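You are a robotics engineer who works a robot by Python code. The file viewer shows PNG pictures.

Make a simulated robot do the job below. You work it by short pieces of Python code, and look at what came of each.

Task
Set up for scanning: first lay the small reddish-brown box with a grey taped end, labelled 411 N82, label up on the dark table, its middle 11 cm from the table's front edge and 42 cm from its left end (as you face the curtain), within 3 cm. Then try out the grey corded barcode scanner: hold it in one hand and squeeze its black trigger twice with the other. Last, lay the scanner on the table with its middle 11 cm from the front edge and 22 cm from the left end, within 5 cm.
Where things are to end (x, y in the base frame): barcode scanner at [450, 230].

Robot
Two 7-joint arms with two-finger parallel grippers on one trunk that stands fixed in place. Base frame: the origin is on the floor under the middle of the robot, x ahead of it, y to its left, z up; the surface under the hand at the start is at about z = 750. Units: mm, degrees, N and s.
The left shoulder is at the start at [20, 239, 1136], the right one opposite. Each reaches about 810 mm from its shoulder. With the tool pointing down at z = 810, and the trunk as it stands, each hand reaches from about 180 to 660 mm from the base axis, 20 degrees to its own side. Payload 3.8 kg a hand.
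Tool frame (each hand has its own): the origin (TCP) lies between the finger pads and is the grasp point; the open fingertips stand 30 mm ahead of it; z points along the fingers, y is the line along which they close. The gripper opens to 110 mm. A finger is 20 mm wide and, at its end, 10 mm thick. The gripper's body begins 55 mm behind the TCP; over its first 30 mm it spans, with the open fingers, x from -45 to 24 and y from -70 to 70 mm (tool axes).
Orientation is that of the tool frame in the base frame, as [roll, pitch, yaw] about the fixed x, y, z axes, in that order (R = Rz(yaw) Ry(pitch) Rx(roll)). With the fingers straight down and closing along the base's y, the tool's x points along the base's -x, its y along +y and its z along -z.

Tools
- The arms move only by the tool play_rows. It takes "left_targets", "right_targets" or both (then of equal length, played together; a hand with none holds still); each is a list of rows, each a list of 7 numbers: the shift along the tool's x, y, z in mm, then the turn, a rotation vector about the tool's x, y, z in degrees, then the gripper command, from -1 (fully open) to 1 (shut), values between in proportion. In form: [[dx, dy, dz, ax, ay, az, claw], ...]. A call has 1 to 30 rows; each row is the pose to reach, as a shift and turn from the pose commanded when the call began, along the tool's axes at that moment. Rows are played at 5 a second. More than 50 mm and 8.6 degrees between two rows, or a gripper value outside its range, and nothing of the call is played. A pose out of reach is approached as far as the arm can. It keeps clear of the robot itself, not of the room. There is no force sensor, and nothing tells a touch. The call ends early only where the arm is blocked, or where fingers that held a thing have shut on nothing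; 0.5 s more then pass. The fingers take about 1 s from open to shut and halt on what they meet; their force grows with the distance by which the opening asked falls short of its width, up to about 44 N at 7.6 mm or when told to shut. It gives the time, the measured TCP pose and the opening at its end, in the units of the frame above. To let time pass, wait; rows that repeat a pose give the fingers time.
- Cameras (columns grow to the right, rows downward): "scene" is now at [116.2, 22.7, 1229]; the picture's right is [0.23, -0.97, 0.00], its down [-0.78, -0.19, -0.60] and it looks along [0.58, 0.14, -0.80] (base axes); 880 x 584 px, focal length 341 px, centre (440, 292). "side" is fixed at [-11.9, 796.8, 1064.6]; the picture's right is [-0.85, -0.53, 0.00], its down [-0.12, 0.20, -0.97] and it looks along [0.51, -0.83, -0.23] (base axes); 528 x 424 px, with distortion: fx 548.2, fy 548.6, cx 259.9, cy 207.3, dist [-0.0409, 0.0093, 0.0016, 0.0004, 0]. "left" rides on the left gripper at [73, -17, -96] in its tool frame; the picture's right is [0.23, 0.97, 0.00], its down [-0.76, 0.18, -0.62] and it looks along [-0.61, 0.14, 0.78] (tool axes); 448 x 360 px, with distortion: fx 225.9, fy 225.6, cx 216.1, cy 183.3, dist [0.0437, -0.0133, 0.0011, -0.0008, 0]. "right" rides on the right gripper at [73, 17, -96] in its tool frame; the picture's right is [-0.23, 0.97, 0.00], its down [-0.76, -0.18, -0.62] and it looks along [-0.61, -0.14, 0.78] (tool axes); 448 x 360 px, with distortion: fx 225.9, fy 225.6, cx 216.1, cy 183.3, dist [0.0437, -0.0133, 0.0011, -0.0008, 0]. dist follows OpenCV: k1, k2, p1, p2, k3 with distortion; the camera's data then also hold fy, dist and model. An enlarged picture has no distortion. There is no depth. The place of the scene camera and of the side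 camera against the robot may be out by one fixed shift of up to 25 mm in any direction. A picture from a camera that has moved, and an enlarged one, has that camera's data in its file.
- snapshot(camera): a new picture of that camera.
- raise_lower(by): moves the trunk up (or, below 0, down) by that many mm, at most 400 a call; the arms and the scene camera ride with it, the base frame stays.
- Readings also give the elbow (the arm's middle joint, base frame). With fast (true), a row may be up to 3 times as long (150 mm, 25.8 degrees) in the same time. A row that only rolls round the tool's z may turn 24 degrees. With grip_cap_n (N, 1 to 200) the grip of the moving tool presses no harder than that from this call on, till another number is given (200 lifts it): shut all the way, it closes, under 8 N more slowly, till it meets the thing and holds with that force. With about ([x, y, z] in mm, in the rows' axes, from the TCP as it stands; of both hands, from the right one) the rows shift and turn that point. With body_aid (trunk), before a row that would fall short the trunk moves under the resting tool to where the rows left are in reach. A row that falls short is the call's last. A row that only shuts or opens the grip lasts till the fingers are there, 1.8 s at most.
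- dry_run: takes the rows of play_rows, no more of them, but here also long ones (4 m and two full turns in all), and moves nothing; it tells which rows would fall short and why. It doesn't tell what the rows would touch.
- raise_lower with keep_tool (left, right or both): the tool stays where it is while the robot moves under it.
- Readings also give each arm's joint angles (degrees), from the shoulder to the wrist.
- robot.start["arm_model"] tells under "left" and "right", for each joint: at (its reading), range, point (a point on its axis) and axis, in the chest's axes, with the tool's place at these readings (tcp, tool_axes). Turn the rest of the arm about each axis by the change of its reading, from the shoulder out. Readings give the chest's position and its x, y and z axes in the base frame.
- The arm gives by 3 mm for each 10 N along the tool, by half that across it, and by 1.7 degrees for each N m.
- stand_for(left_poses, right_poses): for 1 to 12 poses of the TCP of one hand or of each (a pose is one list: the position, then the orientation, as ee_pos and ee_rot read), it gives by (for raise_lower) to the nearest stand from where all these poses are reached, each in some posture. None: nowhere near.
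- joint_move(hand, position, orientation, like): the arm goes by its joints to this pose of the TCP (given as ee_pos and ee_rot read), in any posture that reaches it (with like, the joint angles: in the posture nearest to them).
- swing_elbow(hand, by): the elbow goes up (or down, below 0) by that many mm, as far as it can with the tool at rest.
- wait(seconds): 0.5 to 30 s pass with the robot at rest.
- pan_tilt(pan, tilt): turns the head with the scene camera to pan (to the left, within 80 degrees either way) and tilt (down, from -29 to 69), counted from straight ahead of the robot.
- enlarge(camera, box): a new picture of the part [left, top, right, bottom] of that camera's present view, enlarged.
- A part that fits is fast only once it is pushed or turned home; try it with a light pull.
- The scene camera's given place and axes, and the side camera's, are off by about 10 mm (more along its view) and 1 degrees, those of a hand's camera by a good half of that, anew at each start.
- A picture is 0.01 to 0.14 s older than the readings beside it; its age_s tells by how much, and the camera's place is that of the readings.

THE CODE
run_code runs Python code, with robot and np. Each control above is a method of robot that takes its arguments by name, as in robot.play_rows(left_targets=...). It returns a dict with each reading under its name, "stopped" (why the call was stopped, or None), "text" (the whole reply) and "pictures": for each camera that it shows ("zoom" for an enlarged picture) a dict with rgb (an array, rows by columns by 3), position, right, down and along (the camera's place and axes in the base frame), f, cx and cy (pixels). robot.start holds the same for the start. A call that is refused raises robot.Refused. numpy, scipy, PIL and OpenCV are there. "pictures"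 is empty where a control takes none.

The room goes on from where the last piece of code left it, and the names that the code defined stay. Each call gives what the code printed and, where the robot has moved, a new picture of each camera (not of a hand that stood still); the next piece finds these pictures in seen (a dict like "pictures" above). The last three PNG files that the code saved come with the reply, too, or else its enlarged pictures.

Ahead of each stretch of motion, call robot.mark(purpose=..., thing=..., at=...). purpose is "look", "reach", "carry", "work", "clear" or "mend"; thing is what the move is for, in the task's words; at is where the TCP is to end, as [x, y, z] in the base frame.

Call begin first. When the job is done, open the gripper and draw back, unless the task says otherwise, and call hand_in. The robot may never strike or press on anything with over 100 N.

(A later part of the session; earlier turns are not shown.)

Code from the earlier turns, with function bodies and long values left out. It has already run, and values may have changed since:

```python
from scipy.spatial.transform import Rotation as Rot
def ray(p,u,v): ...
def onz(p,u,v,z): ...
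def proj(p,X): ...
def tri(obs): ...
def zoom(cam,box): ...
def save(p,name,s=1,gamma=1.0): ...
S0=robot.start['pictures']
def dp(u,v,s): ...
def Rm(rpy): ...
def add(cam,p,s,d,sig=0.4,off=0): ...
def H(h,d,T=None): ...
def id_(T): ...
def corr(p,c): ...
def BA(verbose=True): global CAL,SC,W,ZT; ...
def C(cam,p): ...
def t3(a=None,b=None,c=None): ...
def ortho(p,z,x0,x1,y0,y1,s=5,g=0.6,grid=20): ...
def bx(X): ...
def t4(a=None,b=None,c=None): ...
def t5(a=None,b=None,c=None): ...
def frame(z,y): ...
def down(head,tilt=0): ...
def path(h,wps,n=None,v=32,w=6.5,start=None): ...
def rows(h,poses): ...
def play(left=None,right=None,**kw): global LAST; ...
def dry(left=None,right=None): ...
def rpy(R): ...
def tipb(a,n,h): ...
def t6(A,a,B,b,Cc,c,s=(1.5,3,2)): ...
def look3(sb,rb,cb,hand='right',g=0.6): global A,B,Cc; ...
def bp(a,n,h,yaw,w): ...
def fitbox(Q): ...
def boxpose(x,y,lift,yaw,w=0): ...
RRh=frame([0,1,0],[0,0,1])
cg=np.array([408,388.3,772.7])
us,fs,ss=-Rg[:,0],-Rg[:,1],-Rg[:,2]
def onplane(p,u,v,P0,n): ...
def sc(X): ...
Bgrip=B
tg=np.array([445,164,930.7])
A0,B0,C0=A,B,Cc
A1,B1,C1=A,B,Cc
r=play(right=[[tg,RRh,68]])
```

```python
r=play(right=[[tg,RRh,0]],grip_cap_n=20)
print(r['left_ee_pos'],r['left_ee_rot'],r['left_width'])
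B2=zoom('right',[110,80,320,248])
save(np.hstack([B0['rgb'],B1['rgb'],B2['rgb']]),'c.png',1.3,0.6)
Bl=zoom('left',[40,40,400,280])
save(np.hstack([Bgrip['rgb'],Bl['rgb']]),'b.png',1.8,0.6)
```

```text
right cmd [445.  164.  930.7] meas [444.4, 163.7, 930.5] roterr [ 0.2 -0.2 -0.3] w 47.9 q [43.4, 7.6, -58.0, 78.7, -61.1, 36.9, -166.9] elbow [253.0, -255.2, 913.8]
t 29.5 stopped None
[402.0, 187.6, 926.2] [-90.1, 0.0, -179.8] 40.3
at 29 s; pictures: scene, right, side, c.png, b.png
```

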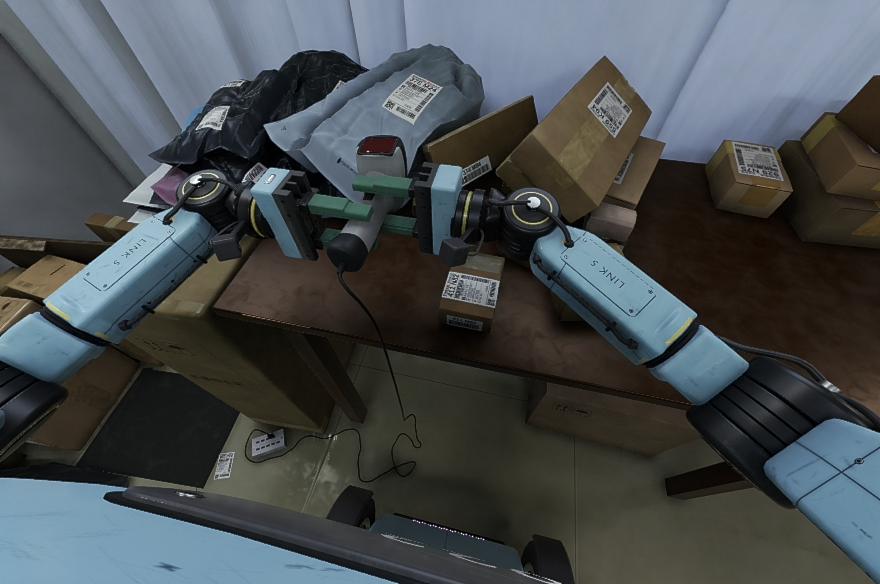

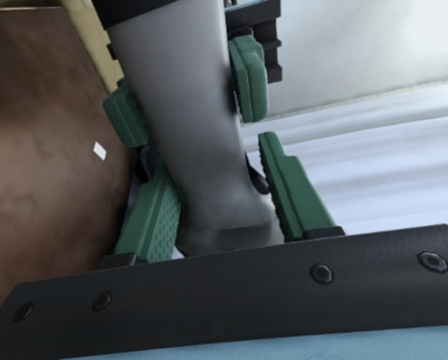

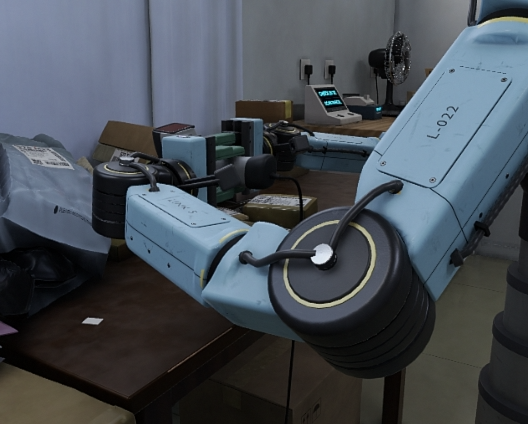

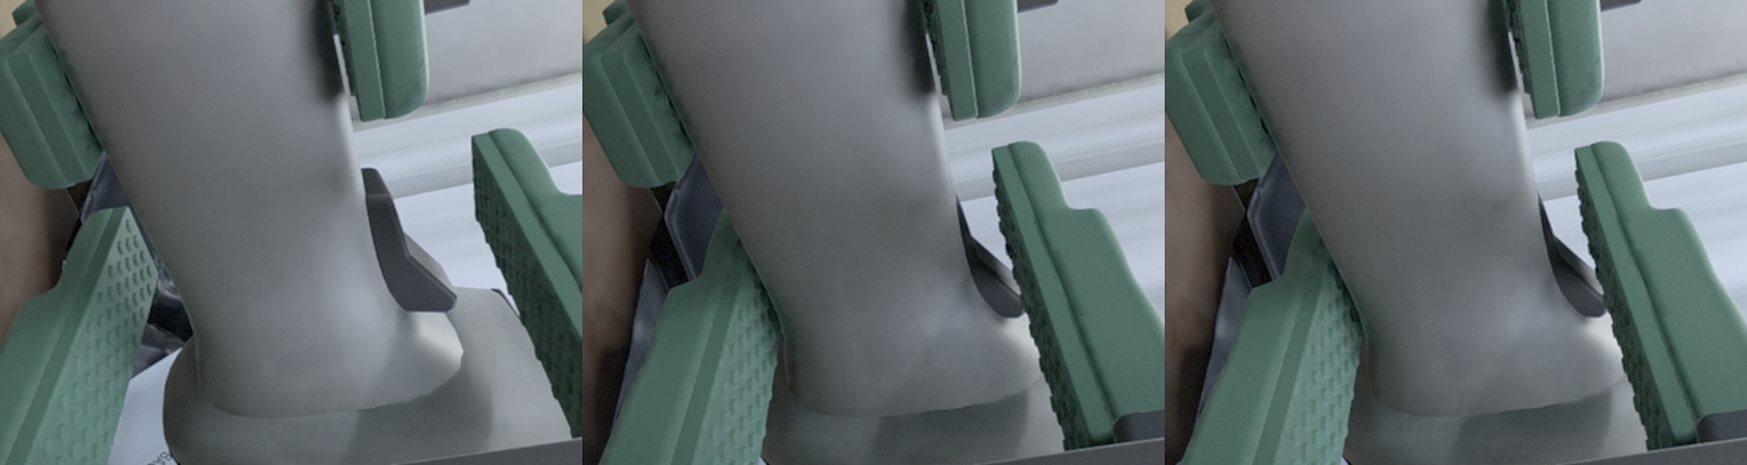

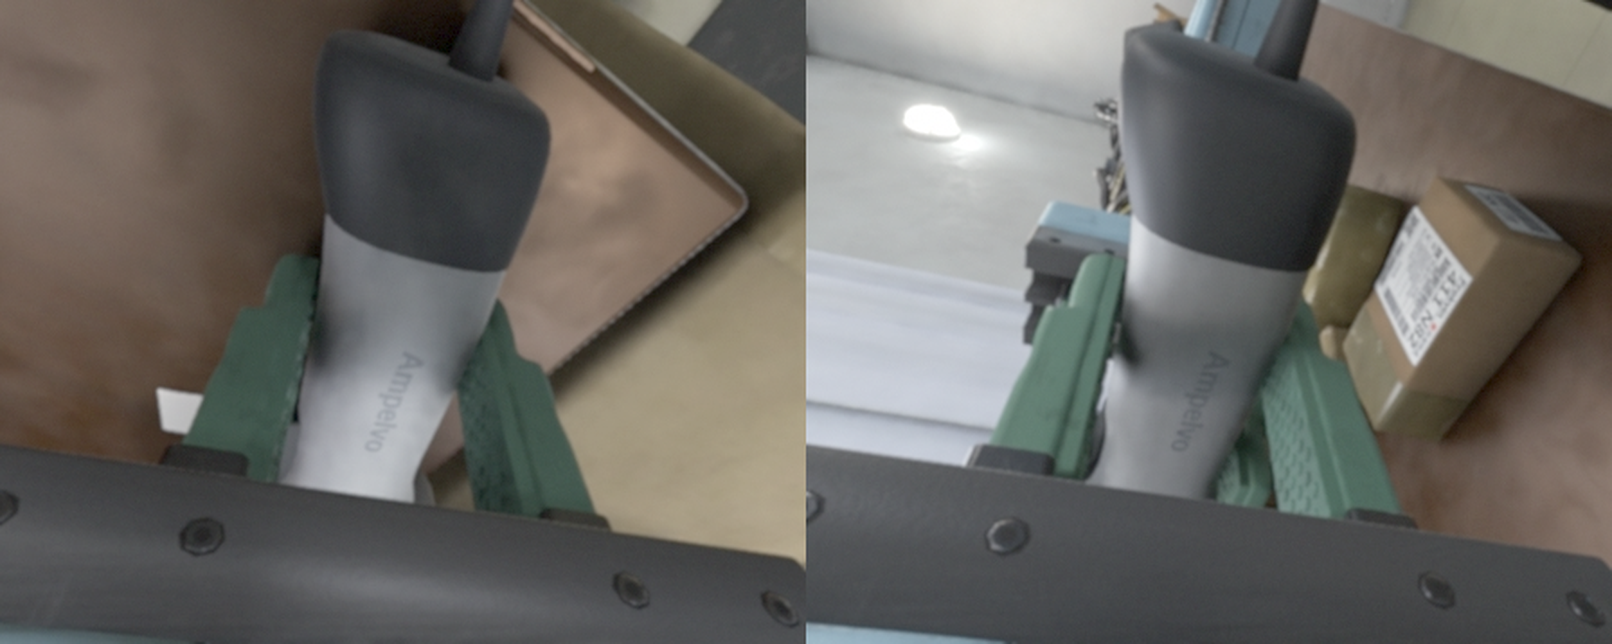

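```python
print('bag corner',onz(C('scene',S0['scene']),376,222,752))
back=np.array([435,10,940.])
pr=path('right',[(tg+[0,-55,0],RRh,95),(back,RRh,110)],n=7)
dry(right=pr)
robot.mark(purpose='clear',thing='black trigger of the barcode scanner',at=[float(x) for x in back])
r=play(right=[[tg,RRh,76]]+pr)
Rp=down(15,5.4);pp_=np.array([416,228.5,786.6])
pl=path('left',[(pp_+[-2,-3,38],Rp,0),(pp_+[0,0,7],Rp,0)],n=18)
dry(left=pl)
```

```text
bag corner [593.41206432 250.50826365 752.        ]
every row is in reach
right cmd [435.  10. 940.] meas [434.6, 10.5, 939.3] roterr [-0.1  0.   0. ] w 108.3 q [35.8, 28.5, -47.7, 95.0, -54.7, 46.4, -166.5] elbow [208.4, -372.9, 912.3]
t 31.8 stopped None
every row is in reach
at 32 s; pictures: scene, right, side
```

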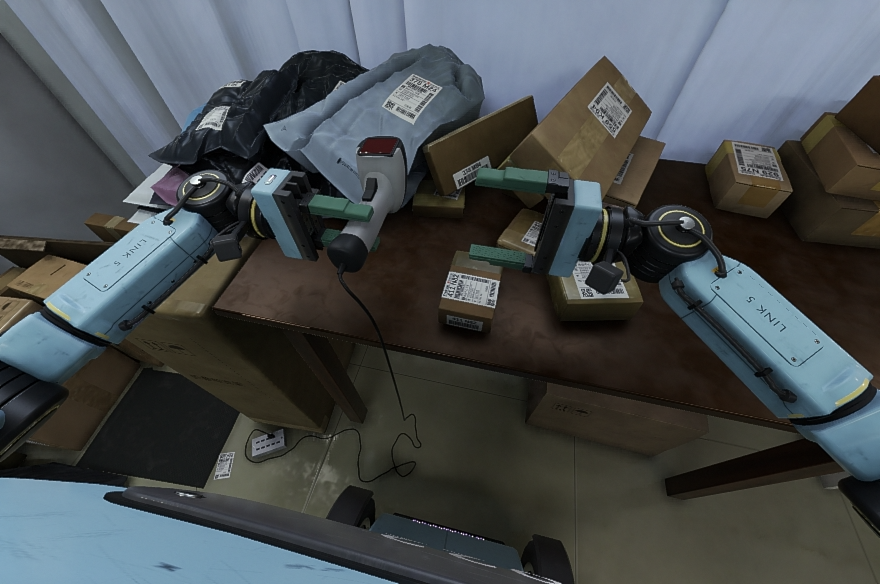

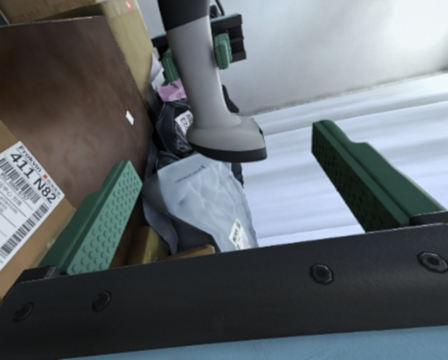

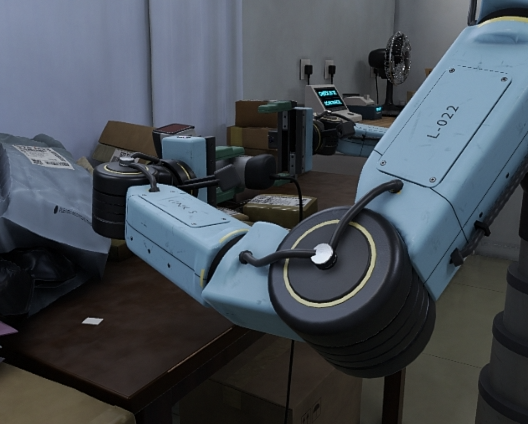

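```python
robot.mark(purpose='carry',thing='grey corded barcode scanner',at=[float(x) for x in pp_])
r=play(left=pl+[[pp_+[0,0,3],Rp,0],[pp_+[0,0,0],Rp,0]])
look3([280,210,430,350],[40,40,400,280],[90,220,290,380],hand='left')
```

```text
left cmd [416.  228.5 786.6] meas [416.3, 226.2, 787.0] roterr [ 0.3 -0.3 -0.2] w 40.3 q [43.6, 44.8, -59.4, 108.4, -126.3, 92.1, -111.6] elbow [203.7, 448.4, 965.3]
t 36.0 stopped None
at 36 s; pictures: scene, left, side, a.png, b.png, c.png
```

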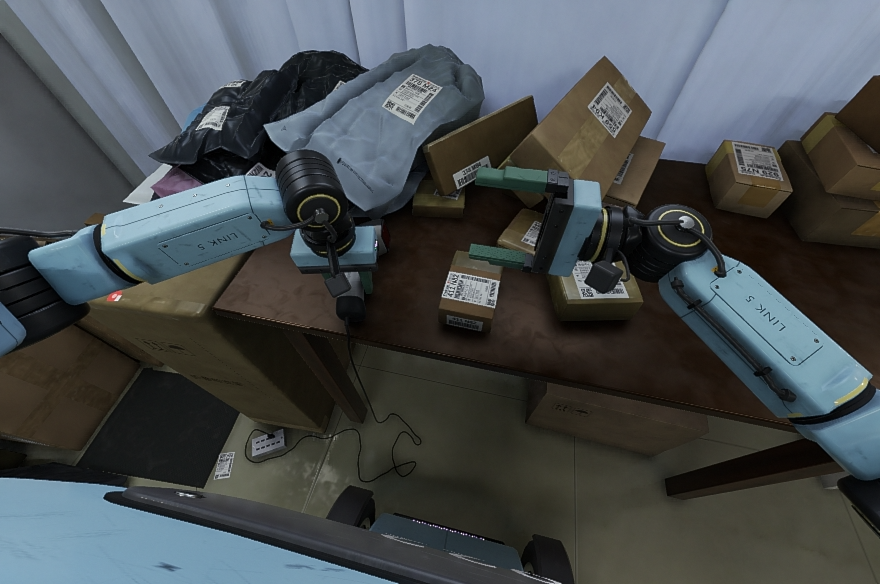

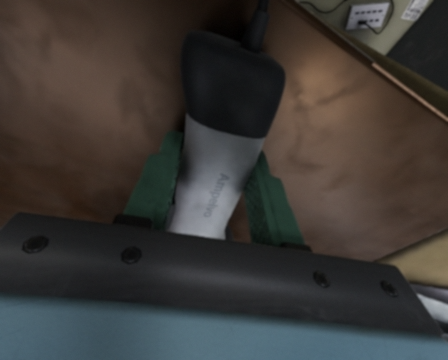

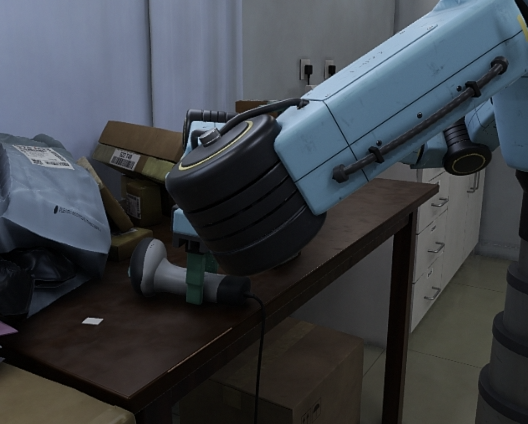

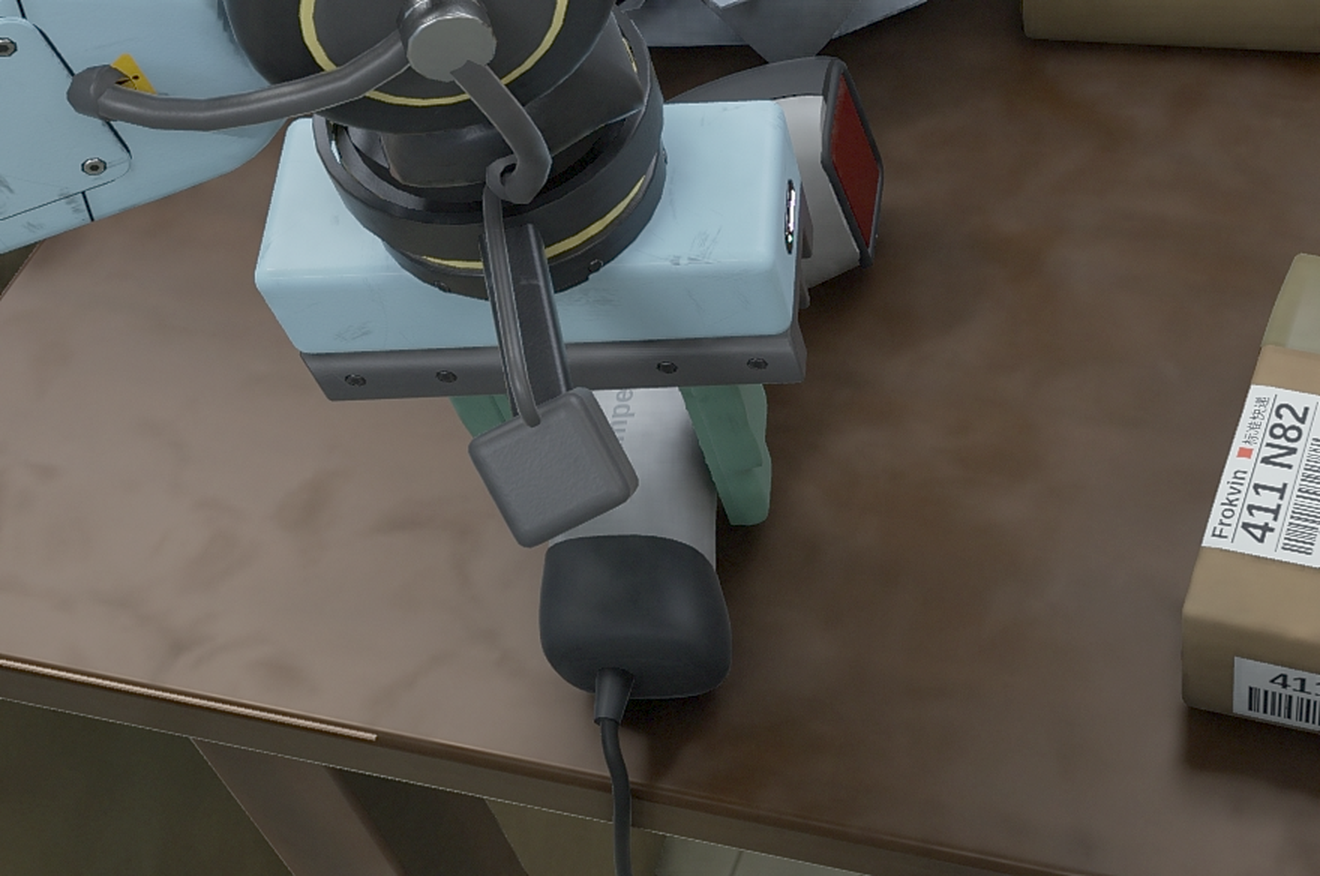

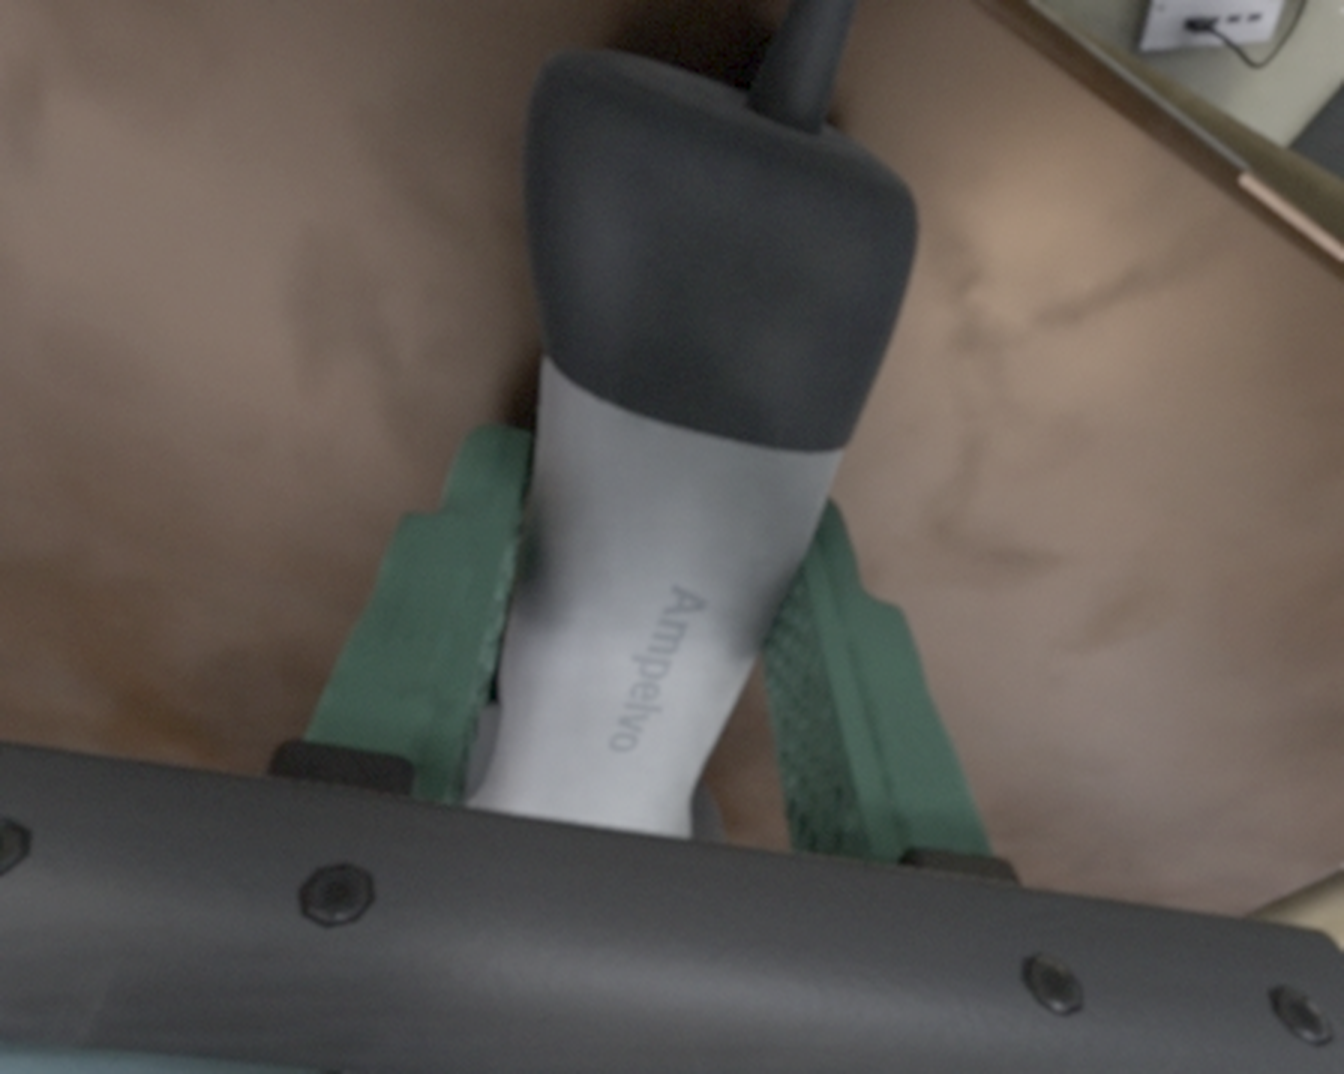

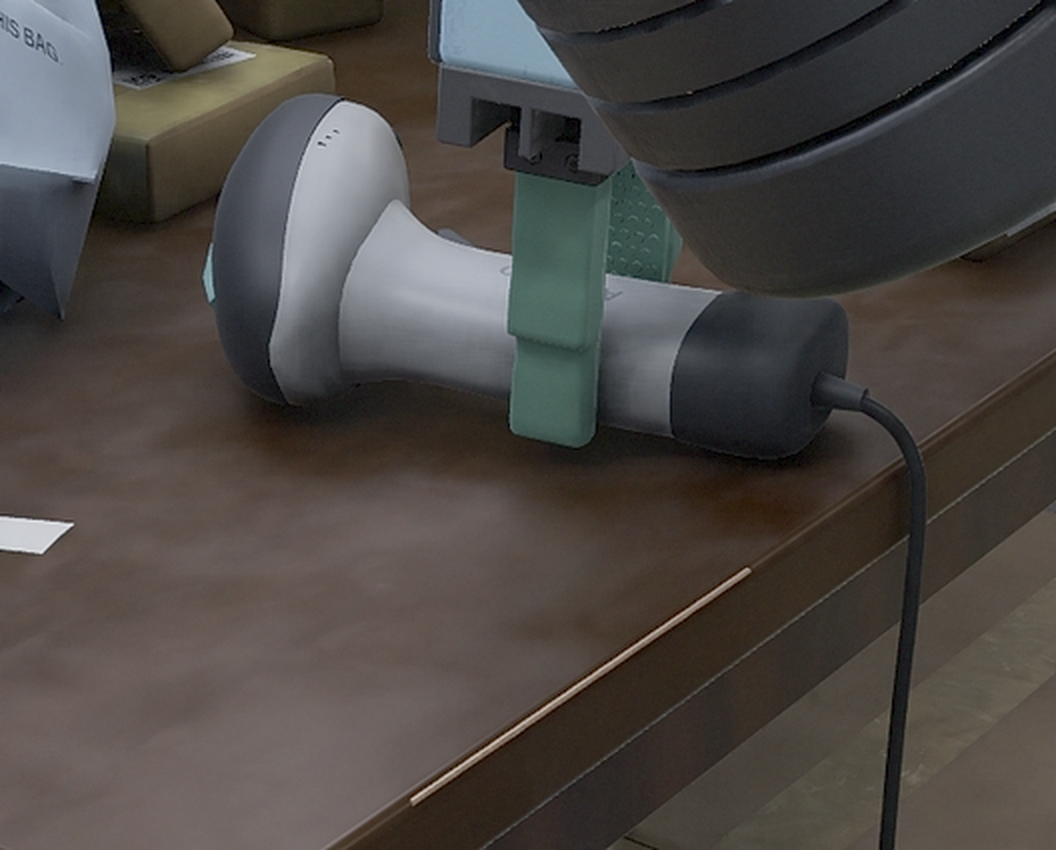

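```python
end=np.array([400,285,945.])
pl=path('left',[(pp_+[-4,0,55],Rp,100),(end,Rp,110)],n=8)
dry(left=pl)
robot.mark(purpose='clear',thing='grey corded barcode scanner',at=[float(x) for x in end])
r=play(left=[[pp_,Rp,72]]+pl)
look3([300,200,530,353],[40,0,300,208],[90,190,320,375],hand='right')
```

```text
every row is in reach
left cmd [400. 285. 945.] meas [400.9, 283.7, 944.4] roterr [ 0.1  0.1 -0.1] w 110.2 q [60.7, 58.1, -54.6, 119.3, -103.7, 103.8, -111.0] elbow [195.4, 497.8, 1058.1]
t 38.8 stopped None
at 39 s; pictures: scene, left, side, a.png, b.png, c.png
```

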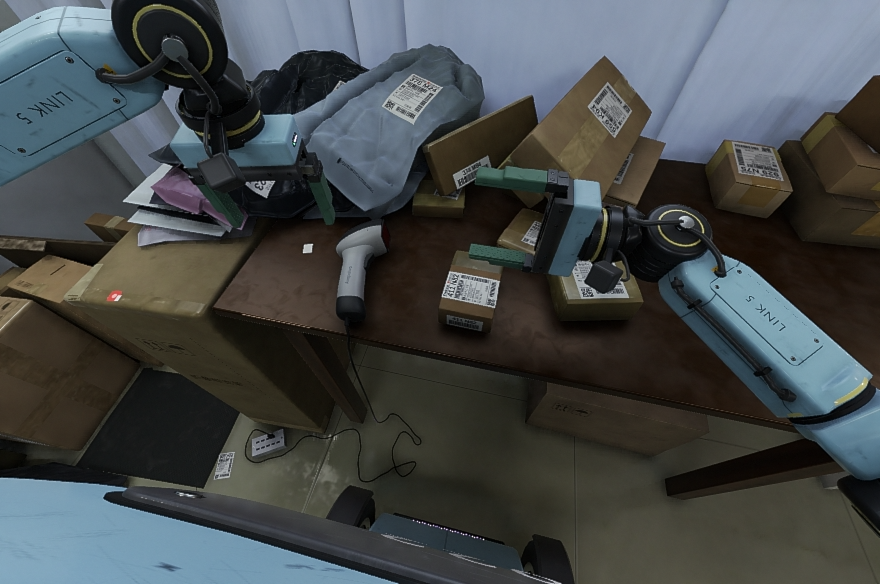

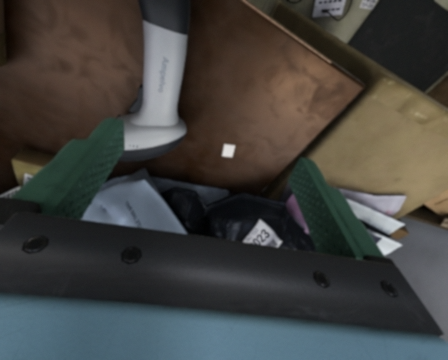

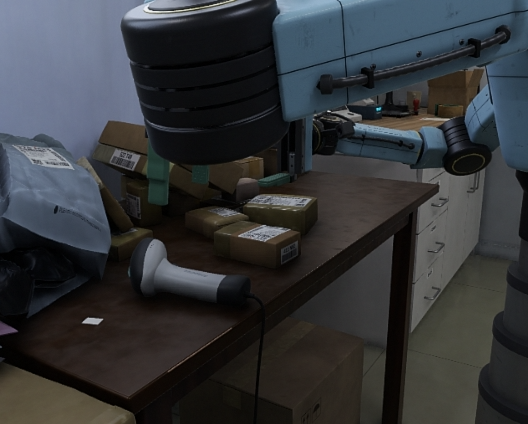

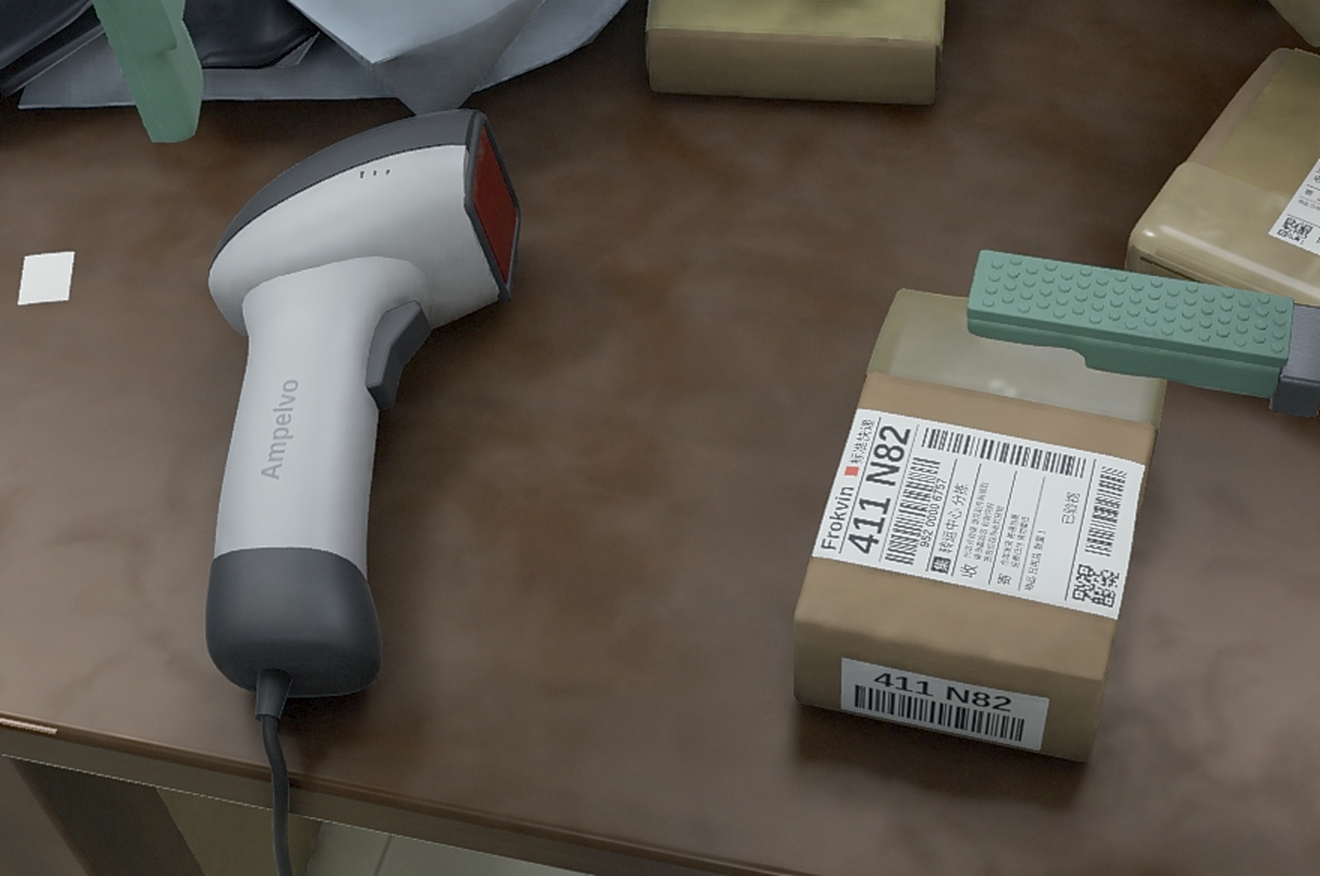

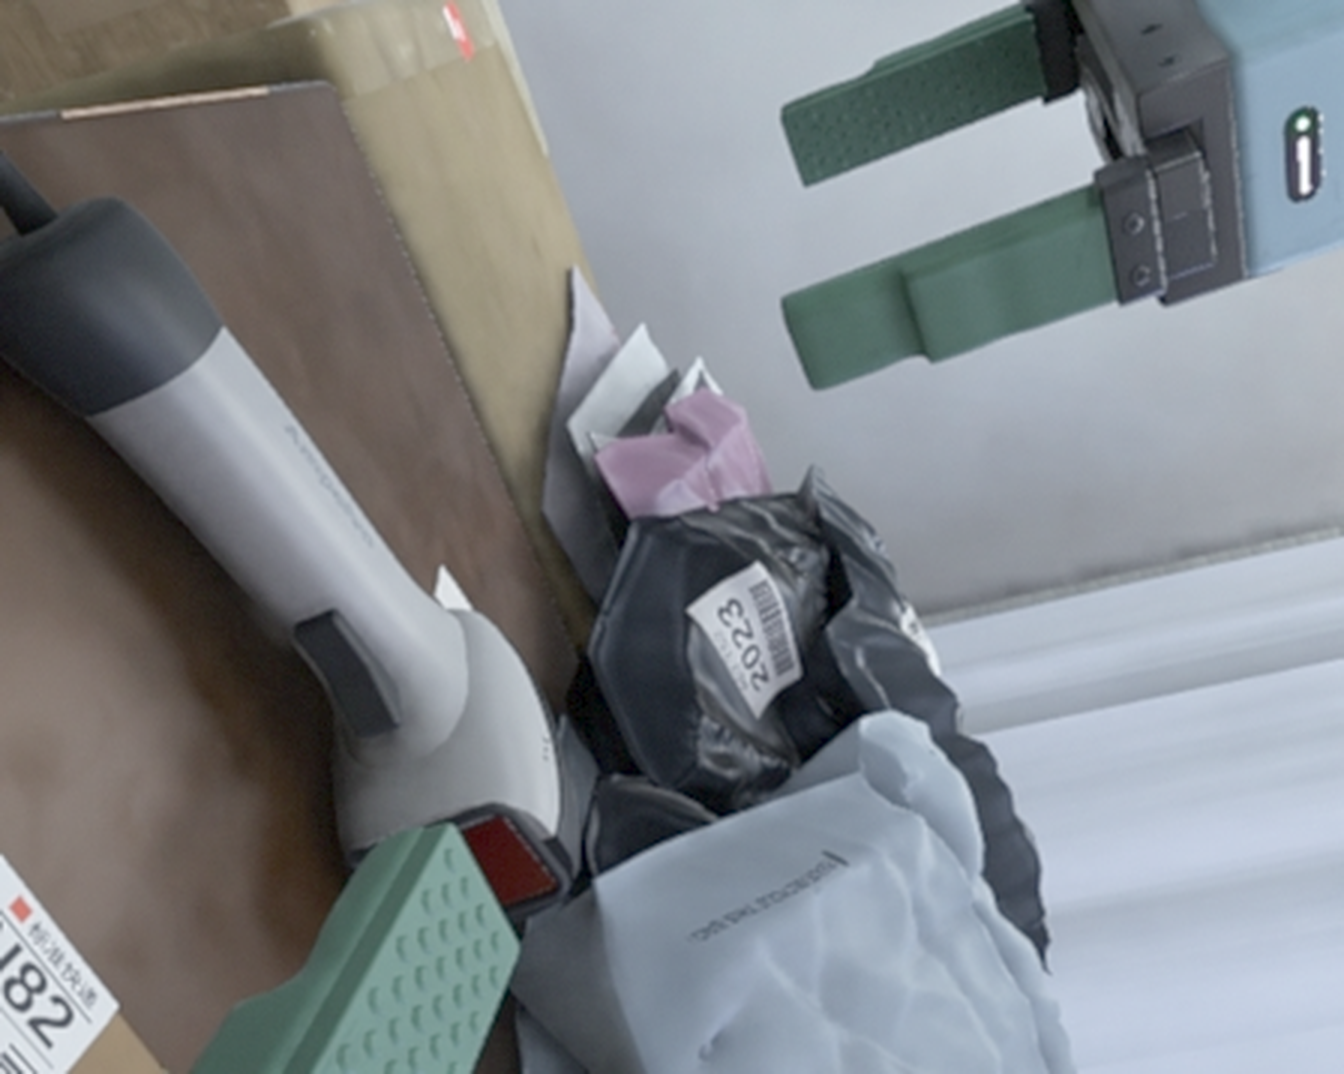

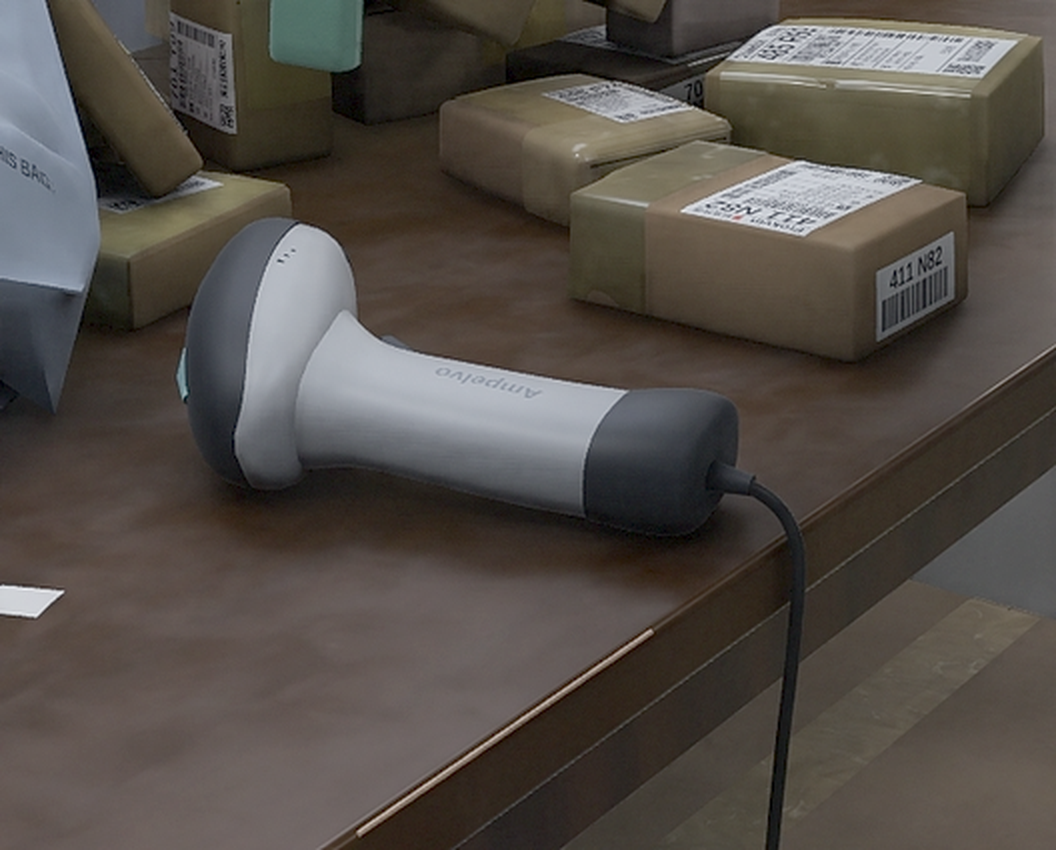

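```python
Q={}
for nm,a,c in[('L1',(812,556),(803,236)),('L2',(859,408),(680,209)),('L3',(1145,464),(796,160)),('L4',(1118,618),(921,181)),('F1',(841,658),(876,272)),('F2',(1049,699),(954,232))]:
    Q[nm],e=t6(A,a,B,None,Cc,c)
cb,Rr=fitbox(Q);print('box',cb.round(1),Rr.as_euler('xyz',degrees=True).round(1))
S={k:t6(A,a,B,None,Cc,c)[0] for k,a,c in[('o',(290,386),(444,372)),('d2',(375,173),(287,256)),('boot',(268,716),(752,486))]}
a=np.array([W[k] for k in S]);b=np.array(list(S.values()))
Rs,_=Rot.align_vectors(b-b.mean(0),a-a.mean(0))
print('scanner middle',(Rs.apply(cg+27*us+9*fs-a.mean(0))+b.mean(0)).round(1))
print('448 label corner',t6(A,(1269,233),B,None,Cc,(620,124)),'was 566.4,-36.1')
print('low box corner',onz(Cc,*dp(133,329,2),750).round(1),'was 629.4,176.6')
```

```text
box [450.8  32.  771.5] [ 0.5 -0.3 17.7]
scanner middle [445.8 227.8 775.1]
448 label corner (array([566.8, -36.9, 786.6]), [0.1, 0.1]) was 566.4,-36.1
low box corner [632.  178.4 750. ] was 629.4,176.6
at 39 s; pictures: none, as the robot has not moved
```

Request:
hand_in()

```text
Handed in.
```

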